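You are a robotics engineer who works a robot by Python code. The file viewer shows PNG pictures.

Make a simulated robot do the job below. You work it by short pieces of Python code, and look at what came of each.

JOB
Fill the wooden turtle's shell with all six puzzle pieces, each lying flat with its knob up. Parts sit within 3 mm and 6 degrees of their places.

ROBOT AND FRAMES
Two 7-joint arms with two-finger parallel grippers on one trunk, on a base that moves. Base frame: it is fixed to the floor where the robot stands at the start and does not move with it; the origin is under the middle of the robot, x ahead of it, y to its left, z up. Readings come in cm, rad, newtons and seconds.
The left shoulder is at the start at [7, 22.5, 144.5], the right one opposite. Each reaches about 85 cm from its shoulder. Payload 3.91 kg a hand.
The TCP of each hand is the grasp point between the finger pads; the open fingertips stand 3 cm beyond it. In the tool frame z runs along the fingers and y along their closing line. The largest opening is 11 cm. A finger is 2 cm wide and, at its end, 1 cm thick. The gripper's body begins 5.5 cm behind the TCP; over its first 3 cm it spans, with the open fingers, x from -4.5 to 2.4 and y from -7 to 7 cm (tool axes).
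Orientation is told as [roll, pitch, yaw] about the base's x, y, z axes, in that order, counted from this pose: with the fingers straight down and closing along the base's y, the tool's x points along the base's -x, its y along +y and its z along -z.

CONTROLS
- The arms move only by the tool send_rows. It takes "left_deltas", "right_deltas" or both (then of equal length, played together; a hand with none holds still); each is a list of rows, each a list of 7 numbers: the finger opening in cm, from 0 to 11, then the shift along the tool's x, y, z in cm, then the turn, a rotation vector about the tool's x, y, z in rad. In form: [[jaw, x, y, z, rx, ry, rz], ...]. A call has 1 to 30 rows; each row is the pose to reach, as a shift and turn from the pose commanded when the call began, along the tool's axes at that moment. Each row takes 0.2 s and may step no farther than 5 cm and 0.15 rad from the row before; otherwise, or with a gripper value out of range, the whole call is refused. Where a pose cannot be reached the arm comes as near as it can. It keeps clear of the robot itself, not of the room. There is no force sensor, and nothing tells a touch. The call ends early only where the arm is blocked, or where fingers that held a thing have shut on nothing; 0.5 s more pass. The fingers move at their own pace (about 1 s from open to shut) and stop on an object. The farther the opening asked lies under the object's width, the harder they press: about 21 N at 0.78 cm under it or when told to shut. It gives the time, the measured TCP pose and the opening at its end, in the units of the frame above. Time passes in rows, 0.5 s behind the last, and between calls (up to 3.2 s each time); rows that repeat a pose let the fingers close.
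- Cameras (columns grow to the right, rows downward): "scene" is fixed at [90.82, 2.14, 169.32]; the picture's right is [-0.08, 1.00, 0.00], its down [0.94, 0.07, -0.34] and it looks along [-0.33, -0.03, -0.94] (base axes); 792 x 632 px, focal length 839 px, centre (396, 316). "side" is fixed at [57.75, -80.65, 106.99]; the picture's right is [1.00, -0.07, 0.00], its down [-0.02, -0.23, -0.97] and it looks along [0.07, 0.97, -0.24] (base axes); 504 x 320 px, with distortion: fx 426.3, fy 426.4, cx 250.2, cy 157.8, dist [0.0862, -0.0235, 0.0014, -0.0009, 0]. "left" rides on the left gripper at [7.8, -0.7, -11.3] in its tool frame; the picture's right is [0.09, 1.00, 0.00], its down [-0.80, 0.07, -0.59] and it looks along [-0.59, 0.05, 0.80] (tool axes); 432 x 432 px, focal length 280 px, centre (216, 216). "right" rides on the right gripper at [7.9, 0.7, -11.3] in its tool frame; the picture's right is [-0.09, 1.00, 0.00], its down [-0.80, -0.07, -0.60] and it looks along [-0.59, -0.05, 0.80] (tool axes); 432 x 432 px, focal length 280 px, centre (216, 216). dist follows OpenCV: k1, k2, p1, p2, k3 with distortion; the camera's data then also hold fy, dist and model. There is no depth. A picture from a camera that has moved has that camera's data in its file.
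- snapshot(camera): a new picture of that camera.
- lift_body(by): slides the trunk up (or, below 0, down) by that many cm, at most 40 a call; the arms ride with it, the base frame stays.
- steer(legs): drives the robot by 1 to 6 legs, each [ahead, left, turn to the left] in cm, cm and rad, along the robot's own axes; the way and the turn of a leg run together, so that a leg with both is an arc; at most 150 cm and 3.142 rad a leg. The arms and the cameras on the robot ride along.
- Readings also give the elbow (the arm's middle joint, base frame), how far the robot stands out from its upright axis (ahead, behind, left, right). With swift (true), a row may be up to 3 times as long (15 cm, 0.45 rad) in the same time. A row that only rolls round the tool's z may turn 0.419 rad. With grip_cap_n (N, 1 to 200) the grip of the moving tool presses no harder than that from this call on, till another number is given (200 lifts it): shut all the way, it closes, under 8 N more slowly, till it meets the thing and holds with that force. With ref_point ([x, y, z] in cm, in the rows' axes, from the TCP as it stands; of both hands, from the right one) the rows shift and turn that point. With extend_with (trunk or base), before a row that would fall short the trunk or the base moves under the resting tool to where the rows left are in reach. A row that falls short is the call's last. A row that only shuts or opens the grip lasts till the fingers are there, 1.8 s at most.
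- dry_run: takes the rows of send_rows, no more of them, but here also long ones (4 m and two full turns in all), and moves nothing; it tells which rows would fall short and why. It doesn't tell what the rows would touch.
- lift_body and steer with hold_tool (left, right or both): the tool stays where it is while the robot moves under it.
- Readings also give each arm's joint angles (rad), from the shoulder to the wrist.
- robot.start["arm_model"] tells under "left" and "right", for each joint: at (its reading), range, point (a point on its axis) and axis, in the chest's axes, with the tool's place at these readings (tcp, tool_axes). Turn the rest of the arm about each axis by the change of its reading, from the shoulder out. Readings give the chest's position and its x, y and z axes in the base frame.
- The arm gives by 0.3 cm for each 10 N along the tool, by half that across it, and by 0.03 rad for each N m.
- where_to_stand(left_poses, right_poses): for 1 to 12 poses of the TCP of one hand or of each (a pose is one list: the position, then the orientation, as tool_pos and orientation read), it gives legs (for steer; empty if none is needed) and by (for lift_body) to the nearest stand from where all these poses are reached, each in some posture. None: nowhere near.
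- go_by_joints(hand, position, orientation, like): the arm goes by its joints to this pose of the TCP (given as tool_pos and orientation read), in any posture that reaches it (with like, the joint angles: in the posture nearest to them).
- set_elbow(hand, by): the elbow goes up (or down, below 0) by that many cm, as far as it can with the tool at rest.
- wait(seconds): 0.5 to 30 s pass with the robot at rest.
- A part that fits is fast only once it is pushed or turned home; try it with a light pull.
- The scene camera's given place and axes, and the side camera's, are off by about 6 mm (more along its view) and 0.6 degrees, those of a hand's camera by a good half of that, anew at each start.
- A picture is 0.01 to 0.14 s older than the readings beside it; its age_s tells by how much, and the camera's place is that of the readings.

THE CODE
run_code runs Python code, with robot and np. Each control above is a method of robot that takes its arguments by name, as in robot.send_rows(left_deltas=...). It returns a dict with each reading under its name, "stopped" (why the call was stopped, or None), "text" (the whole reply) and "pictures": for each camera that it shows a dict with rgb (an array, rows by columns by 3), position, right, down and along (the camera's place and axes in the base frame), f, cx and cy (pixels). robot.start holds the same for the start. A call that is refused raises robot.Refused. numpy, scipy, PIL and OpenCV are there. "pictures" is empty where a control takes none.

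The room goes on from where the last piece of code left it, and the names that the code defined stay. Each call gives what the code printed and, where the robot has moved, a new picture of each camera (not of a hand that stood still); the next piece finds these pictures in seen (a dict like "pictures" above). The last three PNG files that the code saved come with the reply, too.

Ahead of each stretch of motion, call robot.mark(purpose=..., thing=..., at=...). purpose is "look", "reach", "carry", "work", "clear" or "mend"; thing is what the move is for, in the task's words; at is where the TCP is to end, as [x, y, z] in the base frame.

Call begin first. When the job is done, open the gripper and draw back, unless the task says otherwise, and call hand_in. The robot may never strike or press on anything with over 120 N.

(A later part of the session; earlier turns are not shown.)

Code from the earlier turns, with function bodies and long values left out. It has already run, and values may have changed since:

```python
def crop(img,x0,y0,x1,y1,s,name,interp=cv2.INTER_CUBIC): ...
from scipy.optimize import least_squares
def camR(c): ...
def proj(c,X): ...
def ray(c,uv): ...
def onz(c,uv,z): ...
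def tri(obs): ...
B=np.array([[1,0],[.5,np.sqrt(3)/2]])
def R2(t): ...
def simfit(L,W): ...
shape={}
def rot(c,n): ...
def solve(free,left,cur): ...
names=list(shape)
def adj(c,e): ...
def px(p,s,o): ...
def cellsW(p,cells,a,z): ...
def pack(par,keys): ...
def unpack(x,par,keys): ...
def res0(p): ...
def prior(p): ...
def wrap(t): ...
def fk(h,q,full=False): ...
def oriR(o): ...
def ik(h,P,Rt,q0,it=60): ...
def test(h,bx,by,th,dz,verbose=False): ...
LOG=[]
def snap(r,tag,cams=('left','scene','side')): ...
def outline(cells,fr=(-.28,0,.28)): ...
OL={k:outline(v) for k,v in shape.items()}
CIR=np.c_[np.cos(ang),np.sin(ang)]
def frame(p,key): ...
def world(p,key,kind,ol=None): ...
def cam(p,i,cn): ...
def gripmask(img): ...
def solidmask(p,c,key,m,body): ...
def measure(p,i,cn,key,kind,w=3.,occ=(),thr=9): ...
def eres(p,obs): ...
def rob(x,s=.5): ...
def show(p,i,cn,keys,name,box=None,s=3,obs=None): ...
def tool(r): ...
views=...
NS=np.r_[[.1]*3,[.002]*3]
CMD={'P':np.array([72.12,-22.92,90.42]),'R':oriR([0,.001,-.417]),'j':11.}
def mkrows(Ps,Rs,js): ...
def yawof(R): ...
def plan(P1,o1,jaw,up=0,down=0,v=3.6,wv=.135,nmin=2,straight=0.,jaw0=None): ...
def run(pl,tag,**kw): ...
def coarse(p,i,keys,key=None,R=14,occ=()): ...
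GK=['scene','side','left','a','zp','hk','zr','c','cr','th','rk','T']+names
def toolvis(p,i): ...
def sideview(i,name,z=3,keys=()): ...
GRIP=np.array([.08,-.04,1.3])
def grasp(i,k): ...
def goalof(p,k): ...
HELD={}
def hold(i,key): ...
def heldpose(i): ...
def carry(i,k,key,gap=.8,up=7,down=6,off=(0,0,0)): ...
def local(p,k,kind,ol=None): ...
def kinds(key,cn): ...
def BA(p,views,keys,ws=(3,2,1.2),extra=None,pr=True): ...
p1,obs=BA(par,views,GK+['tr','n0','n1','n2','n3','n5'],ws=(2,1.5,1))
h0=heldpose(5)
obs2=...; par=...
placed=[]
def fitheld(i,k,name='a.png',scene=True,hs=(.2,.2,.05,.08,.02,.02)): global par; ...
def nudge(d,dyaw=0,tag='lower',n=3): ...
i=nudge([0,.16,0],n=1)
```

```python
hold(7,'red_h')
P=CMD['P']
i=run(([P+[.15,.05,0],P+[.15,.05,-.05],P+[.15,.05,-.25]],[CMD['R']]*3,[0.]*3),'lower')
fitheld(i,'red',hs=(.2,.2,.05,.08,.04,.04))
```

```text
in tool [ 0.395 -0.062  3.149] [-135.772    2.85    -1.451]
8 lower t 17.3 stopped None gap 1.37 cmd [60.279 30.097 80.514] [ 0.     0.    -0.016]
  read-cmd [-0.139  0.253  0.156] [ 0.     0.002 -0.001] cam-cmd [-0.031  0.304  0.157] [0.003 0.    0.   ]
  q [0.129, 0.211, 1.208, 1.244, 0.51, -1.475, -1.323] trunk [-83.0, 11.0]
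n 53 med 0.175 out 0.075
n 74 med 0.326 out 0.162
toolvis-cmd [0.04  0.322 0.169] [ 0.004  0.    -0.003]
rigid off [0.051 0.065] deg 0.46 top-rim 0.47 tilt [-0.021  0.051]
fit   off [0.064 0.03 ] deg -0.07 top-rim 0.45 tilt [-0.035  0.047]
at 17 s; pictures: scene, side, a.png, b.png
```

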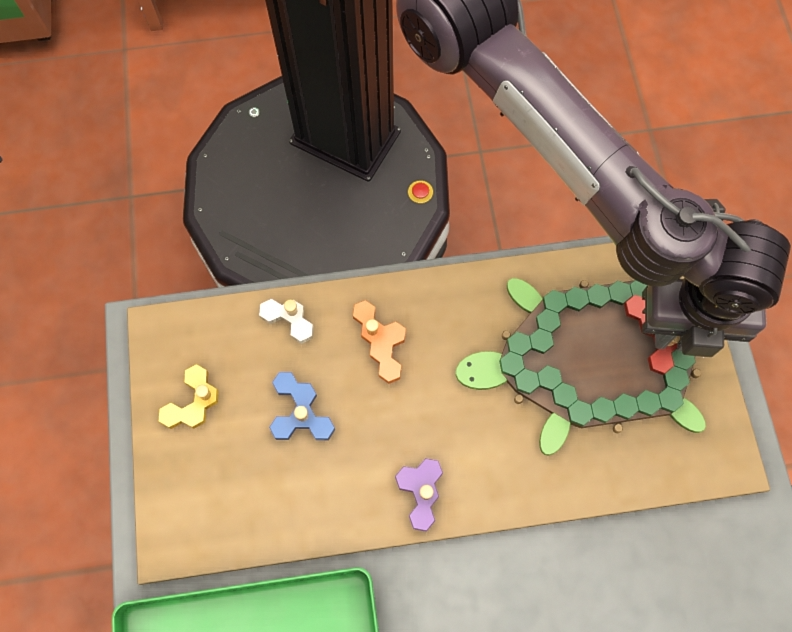

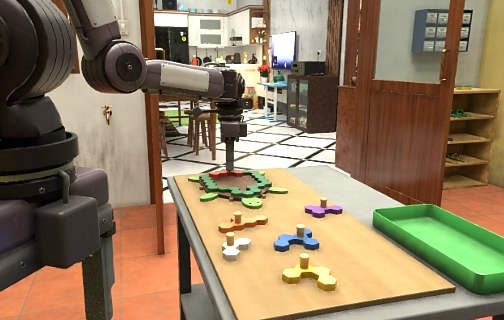

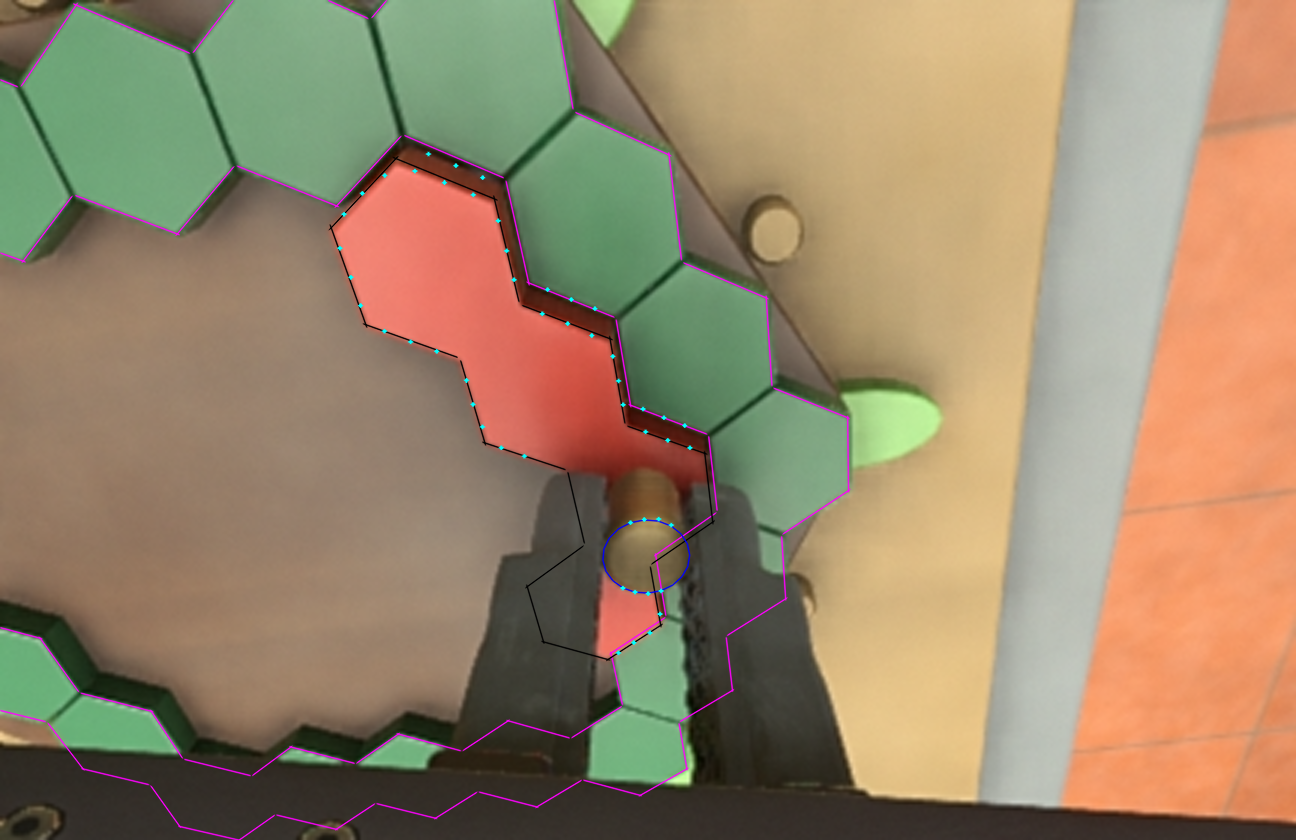

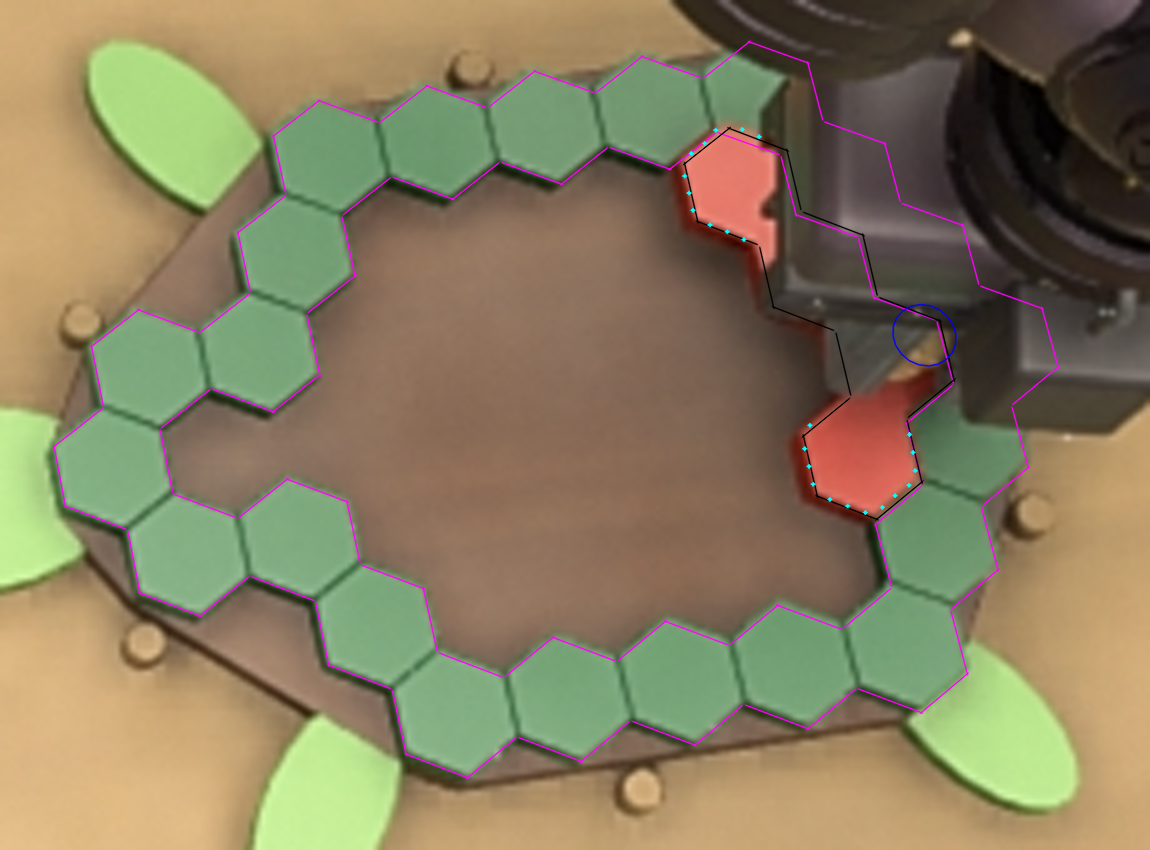

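```python
def resnap(tag='resnap'):
    e=snap(LOG[-1]['r'],tag);e['cmd']=dict(CMD);i=len(LOG)-1;par['n%d'%i]=np.zeros(6);return i
i=resnap();print(LOG[i]['left']['position'],LOG[i-1]['left']['position'])
fitheld(i,'red',hs=(.2,.2,.05,.08,.04,.04))
robot.mark(purpose='clear',thing='red puzzle piece',at=[float(v) for v in CMD['P']+[0,0,3]])
i=run(([CMD['P']],[CMD['R']],[2.8]),'release red')
def fitplaced(i,k,cams=('left','scene')):
    global par
    key=k+'_p';g=goalof(par,k);par[key]=np.r_[g,par['zr'][0]+.15,0,0];st=['T']+[x for x in placed if x!=key]
    coarse(par,i,st,R=9)
    par,obs=BA(par,[(i,'left',st,(key,))],['n%d'%i],ws=(2,1.3,.9),pr=False)
    h0=par[key].copy()
    par,obs2=BA(par,[(i,c,[key],()) for c in cams],[key],ws=(2,1.2,.9),extra=lambda q:(q[key]-h0)/[.3,.3,.1,.3,.05,.05],pr=False)
    h=par[key];print('off',h[:2]-g[:2],'deg',np.degrees(wrap(h[2]-g[2])).round(2),'top-rim',(h[3]-par['zr'][0]).round(3),'tilt',h[4:])
    show(par,i,'left',st+[key],'a.png',obs=obs2);show(par,i,'scene',st+[key],'b.png',box=(490,270,720,440),s=5,obs=obs2)
fitplaced(i,'red')
```

```text
[52.37 29.81 91.97] [52.37 29.81 91.97]
n 29 med 0.22 out 0.034
n 73 med 0.325 out 0.137
toolvis-cmd [0.035 0.328 0.173] [ 0.004 -0.    -0.002]
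rigid off [0.049 0.071] deg 0.56 top-rim 0.473 tilt [-0.021  0.05 ]
fit   off [0.067 0.03 ] deg -0.05 top-rim 0.448 tilt [-0.039  0.044]
10 release red t 18.3 stopped None gap 2.87 cmd [60.279 30.097 80.514] [ 0.     0.    -0.016]
  read-cmd [-0.099  0.243  0.036] [ 0.     0.004 -0.001] cam-cmd [0.051 0.268 0.112] [-0.     0.002 -0.001]
  q [0.129, 0.213, 1.21, 1.241, 0.508, -1.471, -1.323] trunk [-83.0, 11.0]
n 57 med 0.303 out 0.053
n 90 med 0.343 out 0.1
off [ 0.007 -0.011] deg 0.26 top-rim 0.204 tilt [-0.    -0.013]
at 18 s; pictures: scene, left, side, a.png, b.png
```

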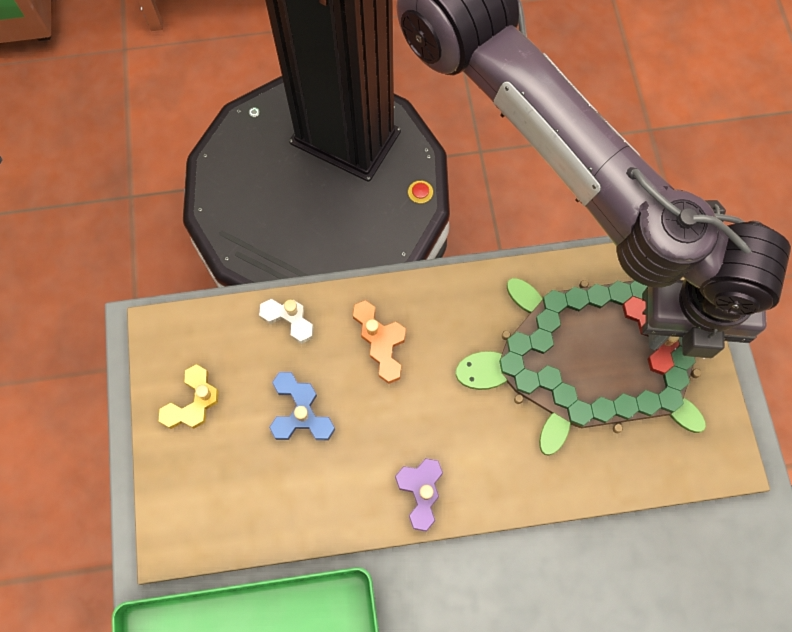

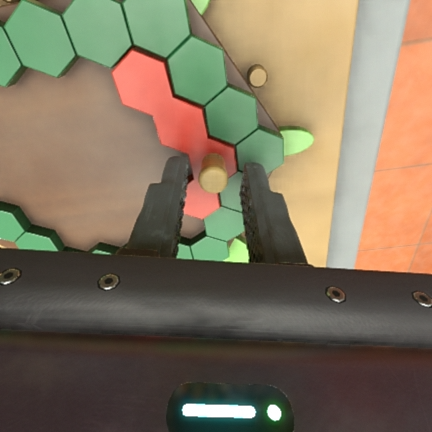

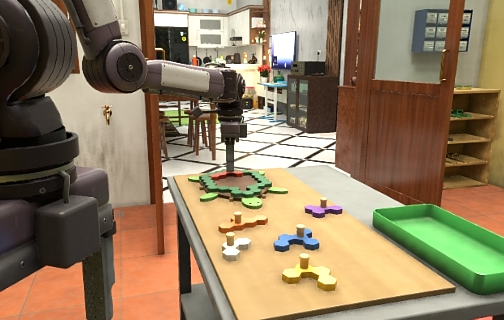

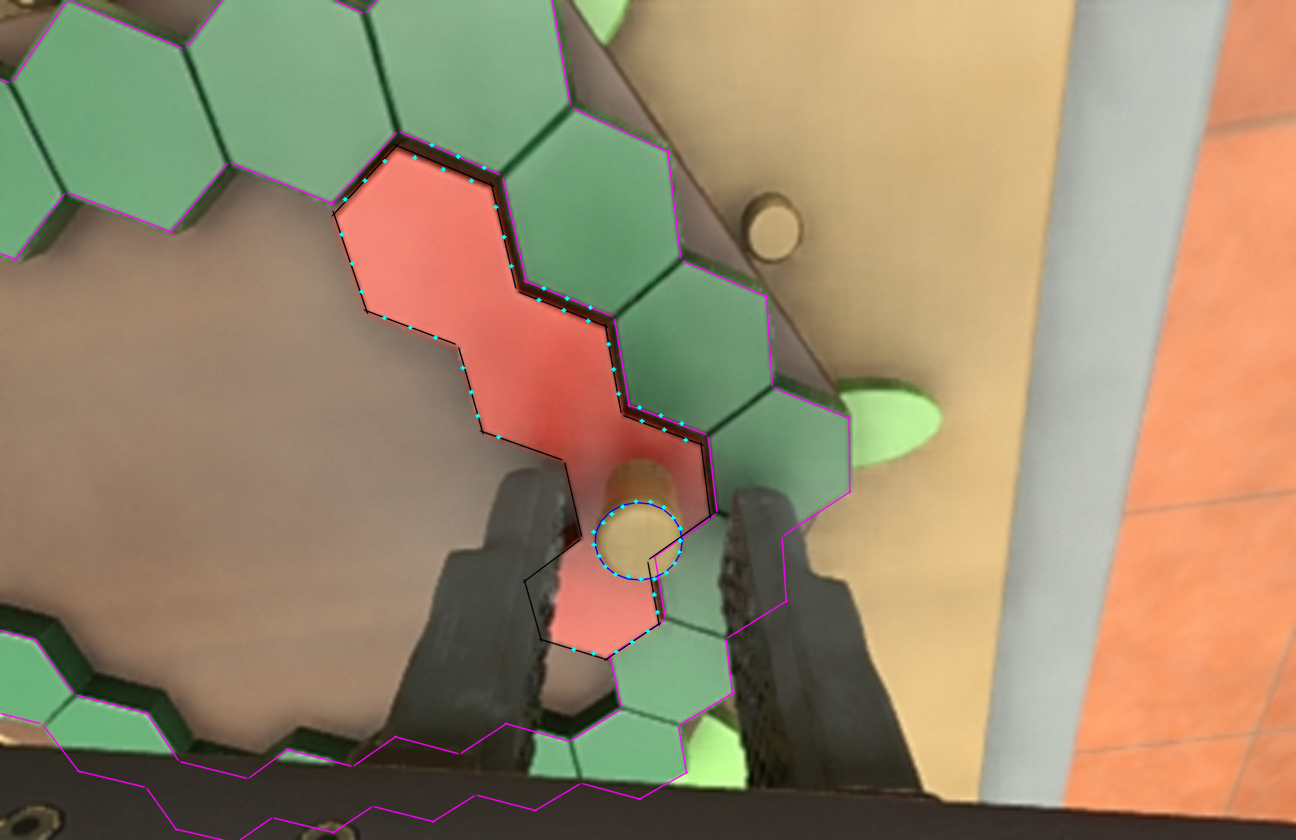

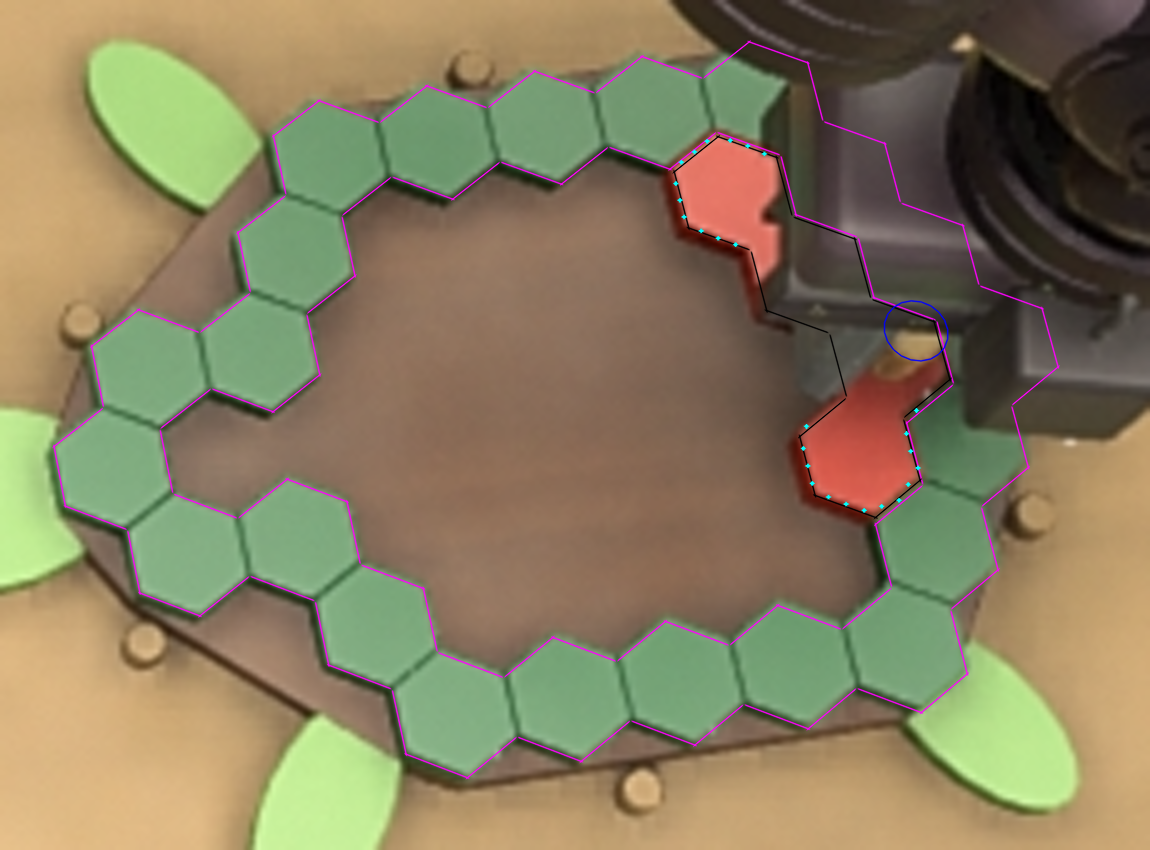

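```python
placed.append('red_p')
OFF=np.array([-.1,.33,.05])
def reach(k,yaw,others=()):
    global par
    P1=np.r_[par[k][:2],81.9]-OFF-oriR([0,0,yaw])@np.r_[GRIP[:2],0]
    pl=plan(P1,[0,0,yaw],3.2,up=5,down=4.5,straight=2.,v=4.)
    print(len(pl[0]),pl[0][:,2])
    robot.mark(purpose='reach',thing=k+' puzzle piece',at=[float(P1[0]),float(P1[1]),79.6])
    i=run(pl,k+' hover')
    print(coarse(par,i,[k,*others]))
    views.append((i,'left',[k,*others],()))
    par,obs=BA(par,[v[:2]+([x for x in v[2] if x==k or v[0]==i],v[3]) for v in views],['n%d'%i,k],ws=(2,1.3,.9))
    P,R=toolvis(par,i);print('toolvis-cmd',P-CMD['P'],yawof(R),'knob top in tool',R.T@(np.r_[par[k][:2],par['zp']+par['hk']]-P))
    show(par,i,'left',[k,*others],'a.png',obs=obs)
    return i
i=reach('yellow',.35)
show(par,i,'scene',['T']+placed,'b.png',box=(490,270,720,440),s=5)
```

```text
18 [81.226 83.065 84.302 84.967 85.351 85.587 85.721 85.775 85.759 85.679 85.534 85.319 85.02  84.61  84.028 83.289 82.454 81.85 ]
Traceback (most recent call last):
  File "code21", line 17, in <module>
    i=reach('yellow',.35)
  File "code21", line 10, in reach
    i=run(pl,k+' hover')
  File "code12", line 5, in run
    if d['text']!='every row is in reach': raise RuntimeError(d['text'])
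                                           ^^^^^^^^^^^^^^^^^^^^^^^^^^^^^
RuntimeError: left hand would fall short: row 15, 16, 17, 18 (row 15: the arm would meet the robot's body; short by 0.5 cm and 0.0 rad; another posture of the arm reaches the last pose; with extend_with the robot looks for a place from which the rows are in reach)
at 18 s; pictures: scene, side
```

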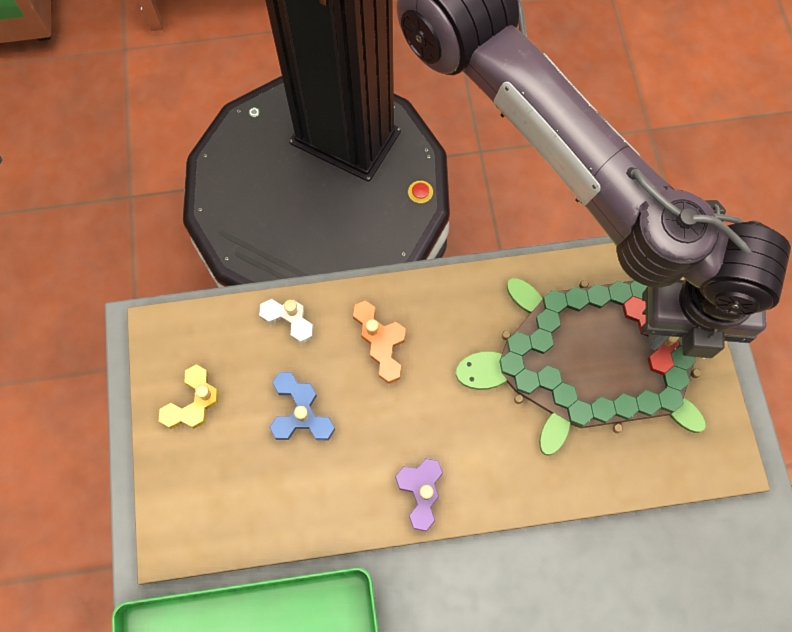

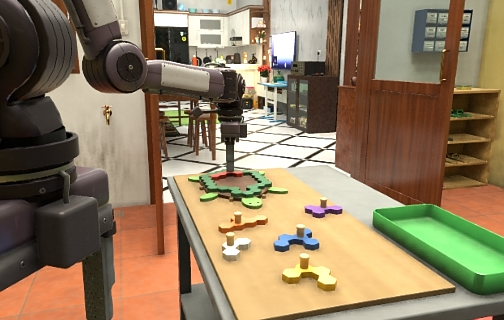

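```python
print(LOG[-1]['r']['left_elbow'],LOG[-1]['r']['chest position'])
def tryreach(k,yaw,full=True):
    sv=dict(CMD)
    P1=np.r_[par[k][:2],81.9]-OFF
    pl=plan(P1,[0,0,yaw],3.2,up=5,down=4.5,straight=2.,v=4.)
    Ps=list(pl[0])+[P1-[0,0,2.4]];Rs=pl[1]+[pl[1][-1]]
    return robot.dry_run(left_deltas=mkrows(Ps,Rs,[3.2]*len(Ps)))['text'][:130]
for k in ('yellow','blue','white','orange','purple'):
    for yaw in (-1,-.5,0,.35,.9,1.5):
        print(k,yaw,tryreach(k,yaw))
```

```text
[38.27, 2.88, 105.06] [15.59, -20.39, 133.48]
yellow -1 every row is in reach
yellow -0.5 every row is in reach
yellow 0 left hand would fall short: row 12, 13, 14, 15, 16, 19 (row 12: the arm would meet the robot's body; short by 0.9 cm and 0.0 rad; 
yellow 0.35 left hand would fall short: row 15, 16, 17, 18, 19 (row 15: the arm would meet the robot's body; short by 0.5 cm and 0.0 rad; anot
yellow 0.9 left hand would fall short: row 15, 16, 17, 18, 19 (row 15: the arm would meet the robot's body; short by 0.3 cm and 0.0 rad; anot
yellow 1.5 left hand would fall short: row 15, 16, 17, 18, 19 (row 15: the arm would meet the robot's body; short by 0.7 cm and 0.017 rad; an
blue -1 every row is in reach
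blue -0.5 every row is in reach
blue 0 every row is in reach
blue 0.35 every row is in reach
blue 0.9 every row is in reach
blue 1.5 every row is in reach
white -1 every row is in reach
white -0.5 every row is in reach
white 0 every row is in reach
white 0.35 left hand would fall short: row 10, 12, 13, 14, 15, 16 (row 10: the arm would meet the robot's body; short by 1.9 cm and 0.017 rad
white 0.9 left hand would fall short: row 11, 12, 13, 14, 15, 16 (row 11: the arm would meet the robot's body; short by 3.0 cm and 0.07 rad;
white 1.5 left hand would fall short: row 13, 14, 15, 16, 17 (row 13: the arm would meet the robot's body; short by 1.4 cm and 0.052 rad; an
orange -1 every row is in reach
orange -0.5 every row is in reach
orange 0 every row is in reach
orange 0.35 every row is in reach
orange 0.9 every row is in reach
orange 1.5 every row is in reach
purple -1 every row is in reach
purple -0.5 every row is in reach
purple 0 every row is in reach
purple 0.35 every row is in reach
purple 0.9 every row is in reach
purple 1.5 every row is in reach
at 18 s; pictures: scene, side
```

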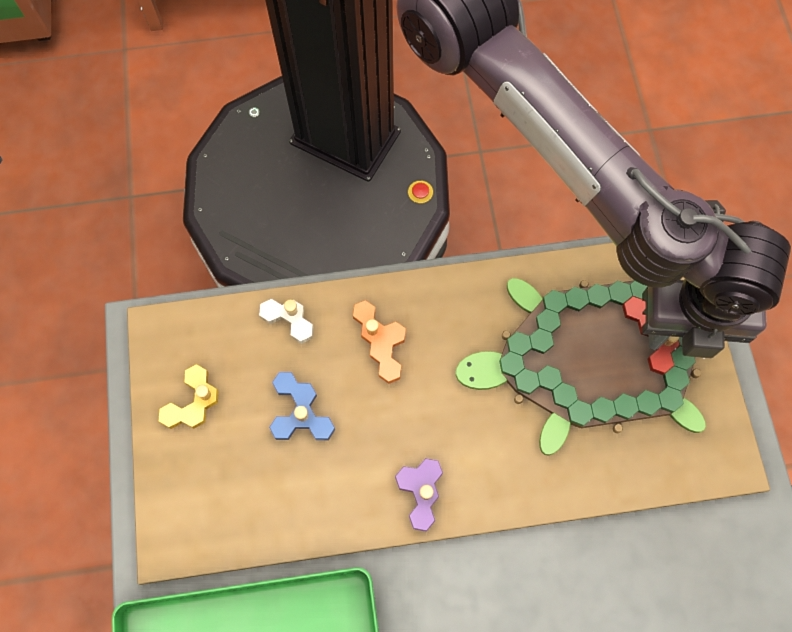

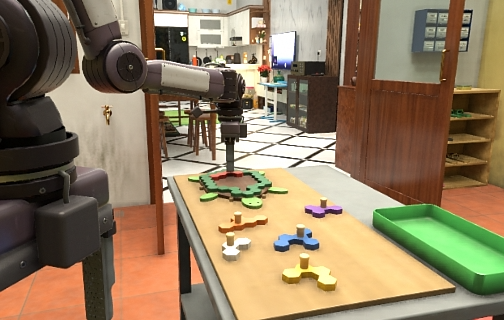

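```python
def plan(P1,o1,jaw,up=0,down=0,v=3.6,wv=.135,nmin=2,straight=0.,jaw0=None,bow=0,pw=1.):
    P0_=CMD['P'];P1=np.array(P1,float);o0=yawof(CMD['R']);o1=np.array(o1,float);Z=np.array([0,0,1.])
    A=P0_+Z*straight;u=np.linspace(0,1,400)[:,None]
    C=(1-u)**3*A+3*(1-u)**2*u*(A+Z*up)+3*(1-u)*u*u*(P1+Z*down)+u**3*P1;f=(3*u*u-2*u**3)[:,0]
    C[:,0]+=bow*4*f*(1-f);f=f**pw if pw>=1 else 1-(1-f)**(1/pw)
    if straight: C=np.r_[P0_+np.linspace(0,1,40,endpoint=False)[:,None]*Z*straight,C];f=np.r_[np.zeros(40),f]
    cost=np.r_[0,np.cumsum(np.maximum(np.linalg.norm(np.diff(C,axis=0),axis=1)/v,np.diff(f)*np.linalg.norm(o1-o0)/wv)+1e-9)]
    for n in range(nmin,31):
        k=np.arange(1,n+1);w=np.minimum(1,np.minimum(k-.4,n+.6-k)/3.2)
        if w.sum()>=cost[-1]: break
    s=np.cumsum(w)/w.sum()*cost[-1]
    Ps=np.c_[[np.interp(s,cost,C[:,i]) for i in range(3)]].T;fs=np.interp(s,cost,f)
    j0=CMD['j'] if jaw0 is None else jaw0
    return Ps,[oriR(o0+(o1-o0)*x) for x in fs],[j0 if x==0 else jaw for x in fs]
def tryreach(k,yaw,**kw):
    P1=np.r_[par[k][:2],81.9]-OFF
    pl=plan(P1,[0,0,yaw],3.2,up=5,down=4.5,straight=2.,v=4.,**kw)
    Ps=list(pl[0])+[P1-[0,0,2.4]];Rs=pl[1]+[pl[1][-1]]
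    return robot.dry_run(left_deltas=mkrows(Ps,Rs,[3.2]*len(Ps)))['text'][:70]
for k,ys in (('yellow',(-.25,0,.35)),('white',(1.5,))):
  for yaw in ys:
    for bow in (0,4,8):
      for pw in (.5,1,2.5): print(k,yaw,bow,pw,tryreach(k,yaw,bow=bow,pw=pw))
```

```text
yellow -0.25 0 0.5 every row is in reach
yellow -0.25 0 1 every row is in reach
yellow -0.25 0 2.5 every row is in reach
yellow -0.25 4 0.5 every row is in reach
yellow -0.25 4 1 every row is in reach
yellow -0.25 4 2.5 every row is in reach
yellow -0.25 8 0.5 every row is in reach
yellow -0.25 8 1 every row is in reach
yellow -0.25 8 2.5 every row is in reach
yellow 0 0 0.5 left hand would fall short: row 12, 13, 14, 15, 16 (row 12: the arm wo
yellow 0 0 1 left hand would fall short: row 12, 13, 14, 15, 16, 19 (row 12: the ar
yellow 0 0 2.5 left hand would fall short: row 12, 13, 14, 15, 16 (row 12: the arm wo
yellow 0 4 0.5 every row is in reach
yellow 0 4 1 every row is in reach
yellow 0 4 2.5 every row is in reach
yellow 0 8 0.5 every row is in reach
yellow 0 8 1 every row is in reach
yellow 0 8 2.5 every row is in reach
yellow 0.35 0 0.5 left hand would fall short: row 12, 15, 16, 17, 18, 19 (row 12: the ar
yellow 0.35 0 1 left hand would fall short: row 15, 16, 17, 18, 19 (row 15: the arm wo
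yellow 0.35 0 2.5 left hand would fall short: row 15, 16, 17, 18, 19 (row 15: the arm wo
yellow 0.35 4 0.5 every row is in reach
yellow 0.35 4 1 left hand would fall short: row 16, 17, 18, 19 (row 16: the arm would 
yellow 0.35 4 2.5 left hand would fall short: row 18 (row 18: the arm would meet the rob
yellow 0.35 8 0.5 every row is in reach
yellow 0.35 8 1 every row is in reach
yellow 0.35 8 2.5 every row is in reach
white 1.5 0 0.5 left hand would fall short: row 15, 16, 17, 18, 19 (row 15: the arm wo
white 1.5 0 1 left hand would fall short: row 13, 14, 15, 16, 17 (row 13: the arm wo
white 1.5 0 2.5 left hand would fall short: row 14, 15, 16, 17, 18, 19, 20 (row 14: th
white 1.5 4 0.5 every row is in reach
white 1.5 4 1 every row is in reach
white 1.5 4 2.5 left hand would fall short: row 12, 15, 16, 17, 18, 19, 20 (row 12: th
white 1.5 8 0.5 every row is in reach
white 1.5 8 1 every row is in reach
white 1.5 8 2.5 left hand would fall short: row 13, 16, 17, 18, 19, 20 (row 13: the ar
at 18 s; pictures: scene, side
```

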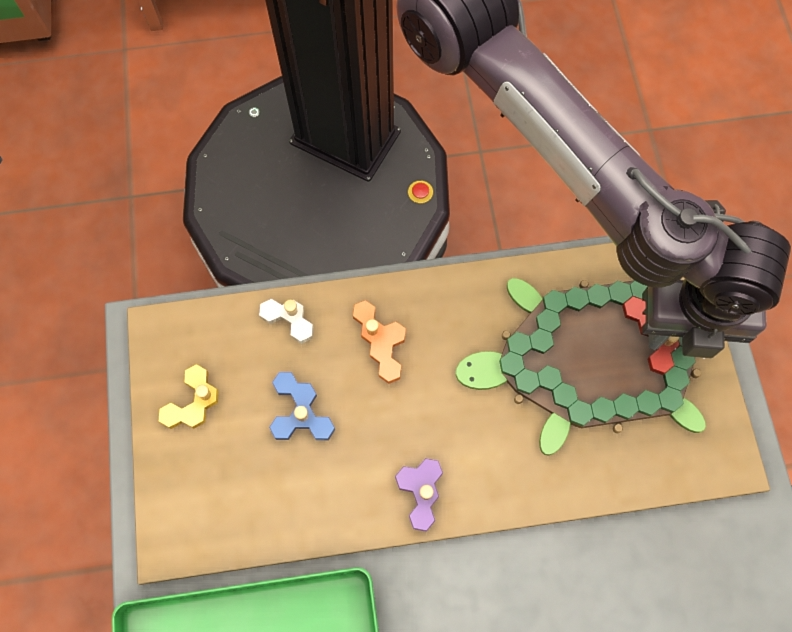

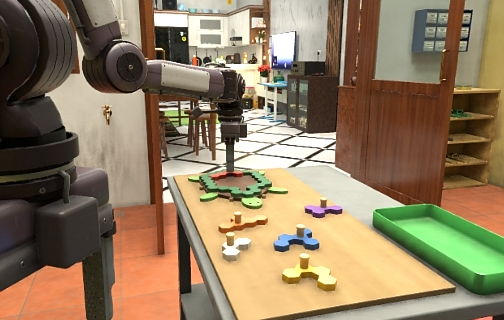

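```python
def reach(k,yaw,others=(),**kw):
    global par
    P1=np.r_[par[k][:2],81.9]-OFF-oriR([0,0,yaw])@np.r_[GRIP[:2],0]
    pl=plan(P1,[0,0,yaw],3.2,up=5,down=4.5,straight=2.,v=4.,**kw)
    print(len(pl[0]),pl[0][:,2])
    robot.mark(purpose='reach',thing=k+' puzzle piece',at=[float(P1[0]),float(P1[1]),79.6])
    i=run(pl,k+' hover')
    print(coarse(par,i,[k,*others]))
    views.append((i,'left',[k,*others],()))
    par,obs=BA(par,[v[:2]+([x for x in v[2] if x==k or v[0]==i],v[3]) for v in views],['n%d'%i,k],ws=(2,1.3,.9))
    P,R=toolvis(par,i);print('toolvis-cmd',P-CMD['P'],yawof(R),'knob top in tool',R.T@(np.r_[par[k][:2],par['zp']+par['hk']]-P))
    show(par,i,'left',[k,*others],'a.png',obs=obs)
    return i
i=reach('yellow',.2,bow=7,pw=.7)
show(par,i,'scene',['T']+placed,'b.png',box=(490,270,720,440),s=5)
```

```text
18 [81.254 83.116 84.238 84.879 85.272 85.528 85.687 85.765 85.771 85.708 85.573 85.36  85.058 84.641 84.048 83.303 82.467 81.85 ]
11 yellow hover t 23.1 stopped None gap 3.25 cmd [ 70.205 -22.422  81.85 ] [0.  0.  0.2]
  read-cmd [-0.025  0.352  0.03 ] [ 0.001  0.002 -0.003] cam-cmd [ 0.029  0.341 -0.103] [ 0.002  0.    -0.002]
  q [0.319, -0.148, -0.058, 1.175, 1.065, -1.429, -0.346] trunk [-83.0, 11.0]
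(np.float64(502.2784301330137), 0, 0)
n11 [-0.002  0.029 -0.107  0.001  0.     0.001]
yellow [ 70.032 -22.148  -2.527] +- [0.006 0.005 0.002]
n 356 med 0.208 out 0.062
toolvis-cmd [-0.016  0.329 -0.004] [0.002 0.001 0.197] knob top in tool [ 0.16  -0.031  3.532]
at 23 s; pictures: scene, left, side, a.png, b.png
```

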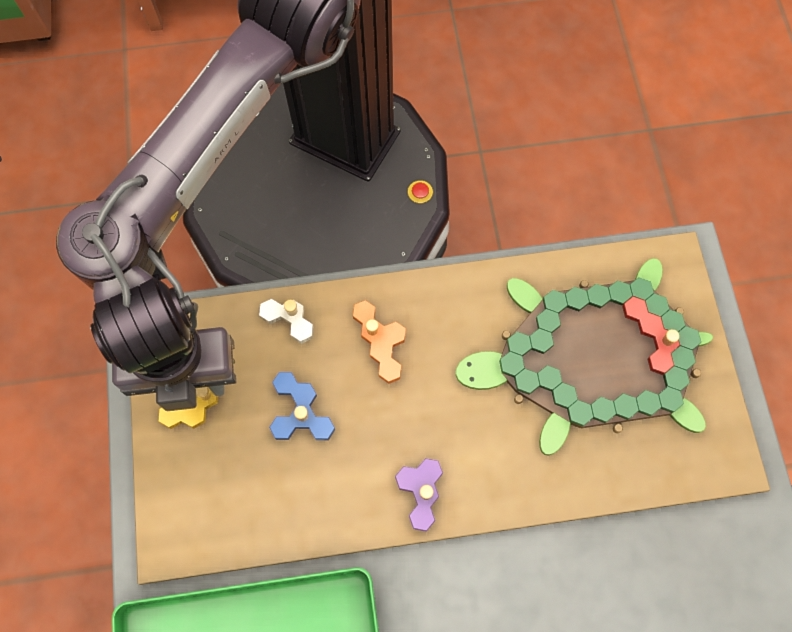

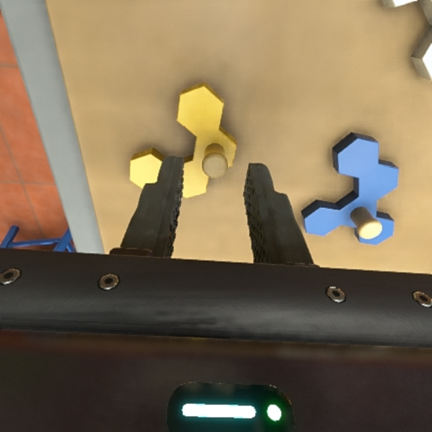

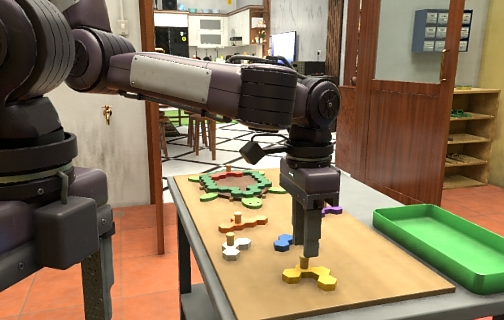

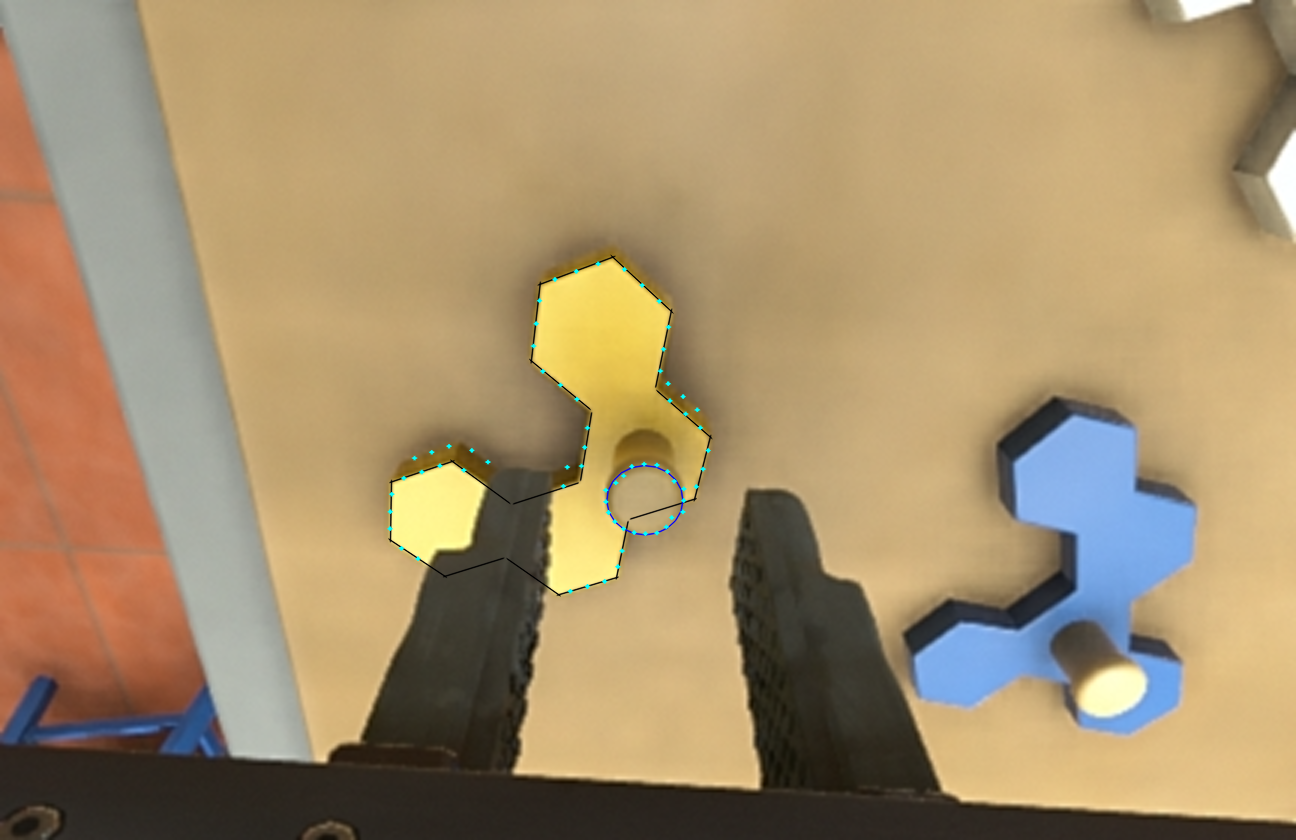

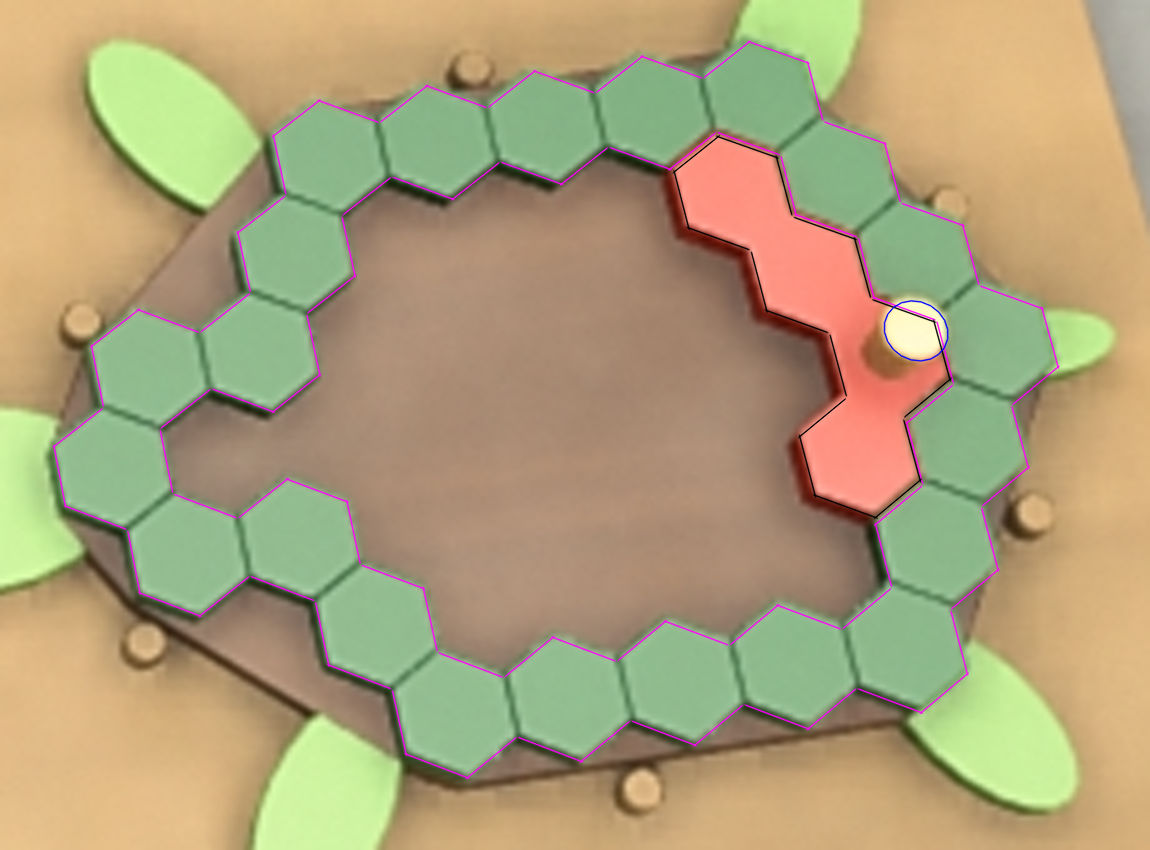

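```python
for j in range(0,12):
    par['T_x']=par['T'].copy()
    occ=() if j<5 else ('red_p',)
    p1,_=BA(par,[(j,'scene',['T_x'],occ)],['T_x'],ws=(1.2,1),pr=False)
    print(j,LOG[j]['tag'],p1['T_x']-par['T'],'at red knob',cellsW(p1['T_x'],[(7,0)],par['a'][0],0)-cellsW(par['T'],[(7,0)],par['a'][0],0))
```

```text
n 264 med 0.132 out 0.011
0 start [0.007 0.001 0.001] at red knob [[-0.003 -0.001  0.   ]]
n 264 med 0.131 out 0.011
1 steer [0.009 0.002 0.001] at red knob [[-0.001 -0.001  0.   ]]
n 264 med 0.128 out 0.011
2 lift [0.009 0.003 0.001] at red knob [[-0.  0.  0.]]
n 264 med 0.13 out 0.011
3 red hover [0.009 0.002 0.001] at red knob [[-0.001 -0.     0.   ]]
n 264 med 0.131 out 0.011
4 red grasp [0.008 0.002 0.   ] at red knob [[0.001 0.001 0.   ]]
n 205 med 0.112 out 0.005
5 red over place [0.006 0.007 0.001] at red knob [[-0.005  0.004  0.   ]]
n 204 med 0.126 out 0.01
6 lower [-0.002 -0.012  0.003] at red knob [[-0.062 -0.026  0.   ]]
n 207 med 0.121 out 0.024
7 lower [-0.014 -0.028  0.006] at red knob [[-0.119 -0.052  0.   ]]
n 207 med 0.132 out 0.014
8 lower [-0.004 -0.016  0.007] at red knob [[-0.13  -0.045  0.   ]]
n 207 med 0.131 out 0.014
9 resnap [-0.004 -0.016  0.007] at red knob [[-0.131 -0.045  0.   ]]
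n 206 med 0.138 out 0.01
10 release red [-0.004 -0.018  0.007] at red knob [[-0.13  -0.046  0.   ]]
n 240 med 0.155 out 0.008
11 yellow hover [-0.003 -0.015  0.007] at red knob [[-0.13  -0.044  0.   ]]
at 23 s; pictures: none, as the robot has not moved
```

```python
par['T_0']=par['T'].copy()
views=[(a,b,['T_0' if x=='T' else x for x in c],d) for a,b,c,d in views]
par['red_h5']=np.array([59.947,30.388,-2.398,78.91,0,0]);views=[(a,b,c,tuple('red_h5' if x=='red_h' else x for x in d)) for a,b,c,d in views]
def refit(iscene,ileft):
    global par
    ex=lambda q:np.concatenate([(q[k][3:]-[q['zr'][0]+.2,0,0])/[.02,.001,.001] for k in placed])
    par,_=BA(par,[(iscene,'scene',['T']+placed,())],['T']+placed,ws=(1.2,1),extra=ex,pr=False)
    for k in placed: g=goalof(par,k[:-2]);print(' scene only',k,par[k][:2]-g[:2],np.degrees(wrap(par[k][2]-g[2])).round(2))
    par,obs=BA(par,[(iscene,'scene',['T']+placed,()),(ileft,'left',['T']+placed,())],['T','n%d'%ileft]+placed,ws=(2,1.2,.9),extra=ex,pr=False)
    print('T',par['T'],'n',par['n%d'%ileft])
    for k in placed: g=goalof(par,k[:-2]);print(k,par[k][:2]-g[:2],np.degrees(wrap(par[k][2]-g[2])).round(2),(par[k][3]-par['zr']))
refit(11,10)
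def afterGrasp(i,k,others):
    global par
    print(coarse(par,i,[k,*others],R=8));key=k+'_g';par[key]=par[k].copy();h0=par[k].copy()
    par,obs=BA(par,[(i,'left',[key,*others],())],['n%d'%i,key],ws=(2,1.3,.9),extra=lambda q:(q[key]-h0)/[.08,.08,.02])
    P,R=toolvis(par,i);print('toolvis-cmd',P-CMD['P'],yawof(R)-yawof(CMD['R']),'moved',par[key]-h0);hold(i,key)
    show(par,i,'left',[key,*others],'a.png',obs=obs)
i=grasp(11,'yellow');afterGrasp(i,'yellow',['blue'])
```

```text
n 334 med 0.171 out 0.015
 scene only red_p [ 0.056 -0.023] 0.41
n 480 med 0.201 out 0.035
T [63.833 12.573  1.798] n [ 0.04  -0.101  0.058  0.001  0.001 -0.001]
red_p [ 0.037 -0.008] 0.21 [0.161]
delta [-0.084 -0.003 -2.232]
12 yellow grasp t 25.6 stopped None gap 1.36 cmd [ 70.121 -22.425  79.618] [0.  0.  0.2]
  read-cmd [0.179 0.335 0.062] [ 0.001  0.003 -0.003] cam-cmd [0.121 0.305 0.044] [ 0.002  0.002 -0.002]
  q [0.274, -0.127, -0.04, 1.175, 0.77, -1.408, -0.075] trunk [-83.0, 11.0]
(np.float64(1026.2273994556515), 0, 2)
n12 [ 0.01  -0.036 -0.046  0.     0.003  0.002]
yellow_g [ 70.052 -22.16   -2.518] +- [0.019 0.02  0.003]
n 136 med 0.186 out 0.015
toolvis-cmd [0.051 0.334 0.059] [ 0.005  0.003 -0.002] moved [ 0.019 -0.012  0.008]
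in tool [ 0.122 -0.061  3.325] [-155.649   -0.167   -0.299]
at 26 s; pictures: scene, left, side, a.png
```

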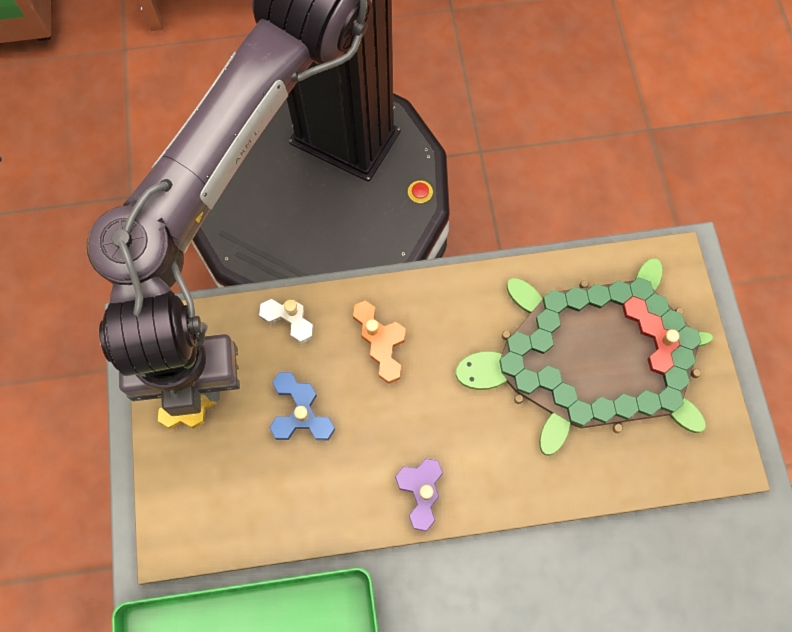

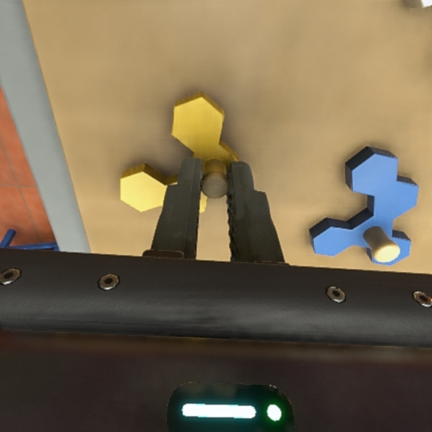

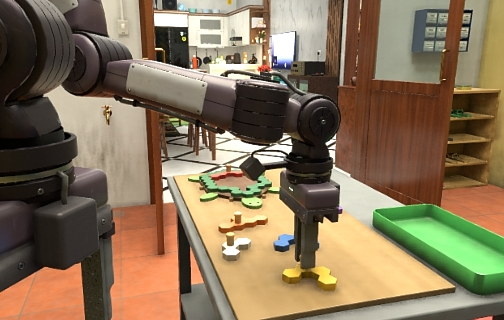

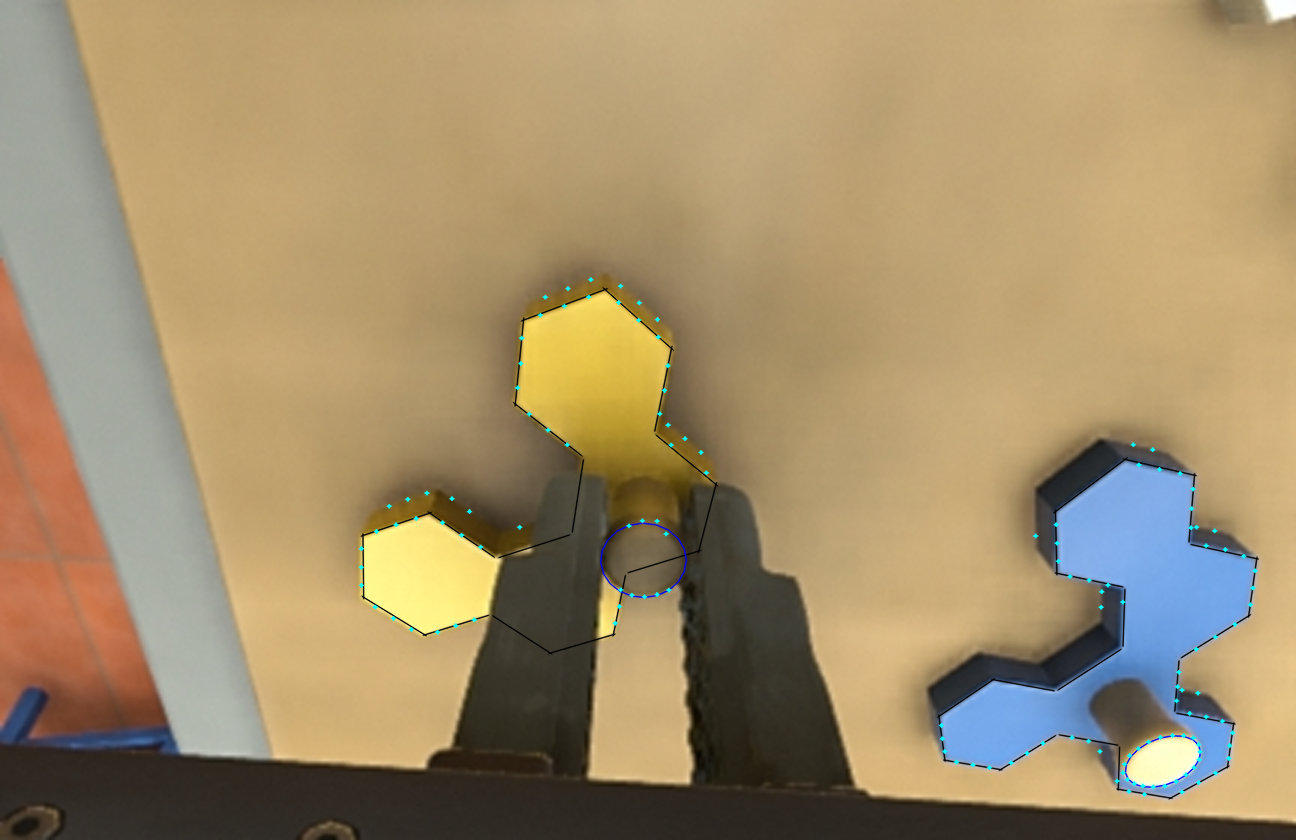

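```python
def plan(P1,o1,jaw,up=0,down=0,v=3.6,wv=.135,nmin=2,straight=0.,jaw0=None,bow=0,pw=1.,end=0.):
    P0_=CMD['P'];P1=np.array(P1,float);o0=yawof(CMD['R']);o1=np.array(o1,float);Z=np.array([0,0,1.])
    A=P0_+Z*straight;E=P1+Z*end;u=np.linspace(0,1,400)[:,None]
    C=(1-u)**3*A+3*(1-u)**2*u*(A+Z*up)+3*(1-u)*u*u*(E+Z*down)+u**3*E;f=(3*u*u-2*u**3)[:,0]
    C[:,0]+=bow*4*f*(1-f);f=f**pw if pw>=1 else 1-(1-f)**(1/pw)
    if straight: C=np.r_[P0_+np.linspace(0,1,40,endpoint=False)[:,None]*Z*straight,C];f=np.r_[np.zeros(40),f]
    if end: C=np.r_[C,E-np.linspace(0,1,41)[1:,None]*Z*end];f=np.r_[f,np.ones(40)]
    cost=np.r_[0,np.cumsum(np.maximum(np.linalg.norm(np.diff(C,axis=0)*[1,1,1.4],axis=1)/v,np.diff(f)*np.linalg.norm(o1-o0)/wv)+1e-9)]
    for n in range(nmin,31):
        k=np.arange(1,n+1);w=np.minimum(1,np.minimum(k-.4,n+.6-k)/3.2)
        if w.sum()>=cost[-1]: break
    s=np.cumsum(w)/w.sum()*cost[-1]
    Ps=np.c_[[np.interp(s,cost,C[:,i]) for i in range(3)]].T;fs=np.interp(s,cost,f)
    j0=CMD['j'] if jaw0 is None else jaw0
    return Ps,[oriR(o0+(o1-o0)*x) for x in fs],[j0 if x==0 else jaw for x in fs]
OFFT=np.array([0.,.36,.02])
def carryplan(k,key,gap=.6,up=7,down=3.5,**kw):
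    g=goalof(par,k);d=wrap(g[2]-par[key][2])
    o1=yawof(CMD['R'])+[0,0,d];R1=oriR(o1+[.003,.001,0])
    P1=np.r_[g[:2],par['zr'][0]+par['th'][0]+gap]-R1@HELD['t']-OFFT
    pl=plan(P1,o1,0.,up=up,down=down,straight=2.,end=1.3,v=4.,**kw)
    K=[np.r_[par[x][:2],par['zp']+par['hk']] for x in names if x!=k and x+'_p' not in placed]+[np.r_[par[x][:2],par[x][3]+par['hk']] for x in placed]
    L=np.c_[np.array(shape[k])@B*2.6,np.full(len(shape[k]),-1.02)]@HELD['R'].T+HELD['t']
    W=np.array([L@R.T+P+OFFT for P,R in zip([CMD['P'],*pl[0]],[CMD['R'],*pl[1]])]);W=np.concatenate([W[:-1]*(1-t)+W[1:]*t for t in (0,.25,.5,.75,1)]).reshape(-1,3)
    cl=[np.hypot(np.maximum(0,np.linalg.norm(W[:,:2]-x[:2],axis=1)-2.0),np.maximum(0,W[:,2]-x[2])).min() for x in K]
    print(len(pl[0]),'turn',np.degrees(d).round(1),'z',pl[0][:,2].round(1),'knob clearance',np.round(cl,2))
    assert min(cl)>.45
    return pl
def carry(k,key,**kw):
    pl=carryplan(k,key,**kw)
    robot.mark(purpose='carry',thing=k+' puzzle piece',at=[float(v) for v in pl[0][-1]-[0,0,1.4]])
    i=run(pl,k+' over place');fitheld(i,k);return i
i=carry('yellow','yellow_g',bow=4)
```

```text
18 turn 67.3 z [80.1 81.5 83.5 84.8 85.5 85.9 86.2 86.3 86.4 86.4 86.2 86.  85.7 85.3 84.7 83.8 82.5 82. ] knob clearance [7.99 6.15 2.97 6.51 0.57]
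13 yellow over place t 30.3 stopped None gap 1.36 cmd [58.406 25.743 81.993] [0.    0.    1.375]
  read-cmd [0.094 0.187 0.157] [ 0.005 -0.004 -0.005] cam-cmd [0.033 0.334 0.045] [ 0.003 -0.002 -0.003]
  q [0.047, 0.08, 1.124, 1.464, 0.585, -1.553, 0.079] trunk [-83.0, 11.0]
n 128 med 0.258 out 0.055
n 79 med 0.269 out 0.0
toolvis-cmd [0.042 0.362 0.093] [ 0.003 -0.003 -0.003]
rigid off [0.043 0.016] deg -0.05 top-rim 1.696 tilt [ 0.006 -0.003]
fit   off [0.046 0.   ] deg -0.18 top-rim 1.698 tilt [ 0.003 -0.023]
at 30 s; pictures: scene, left, side, a.png, b.png
```

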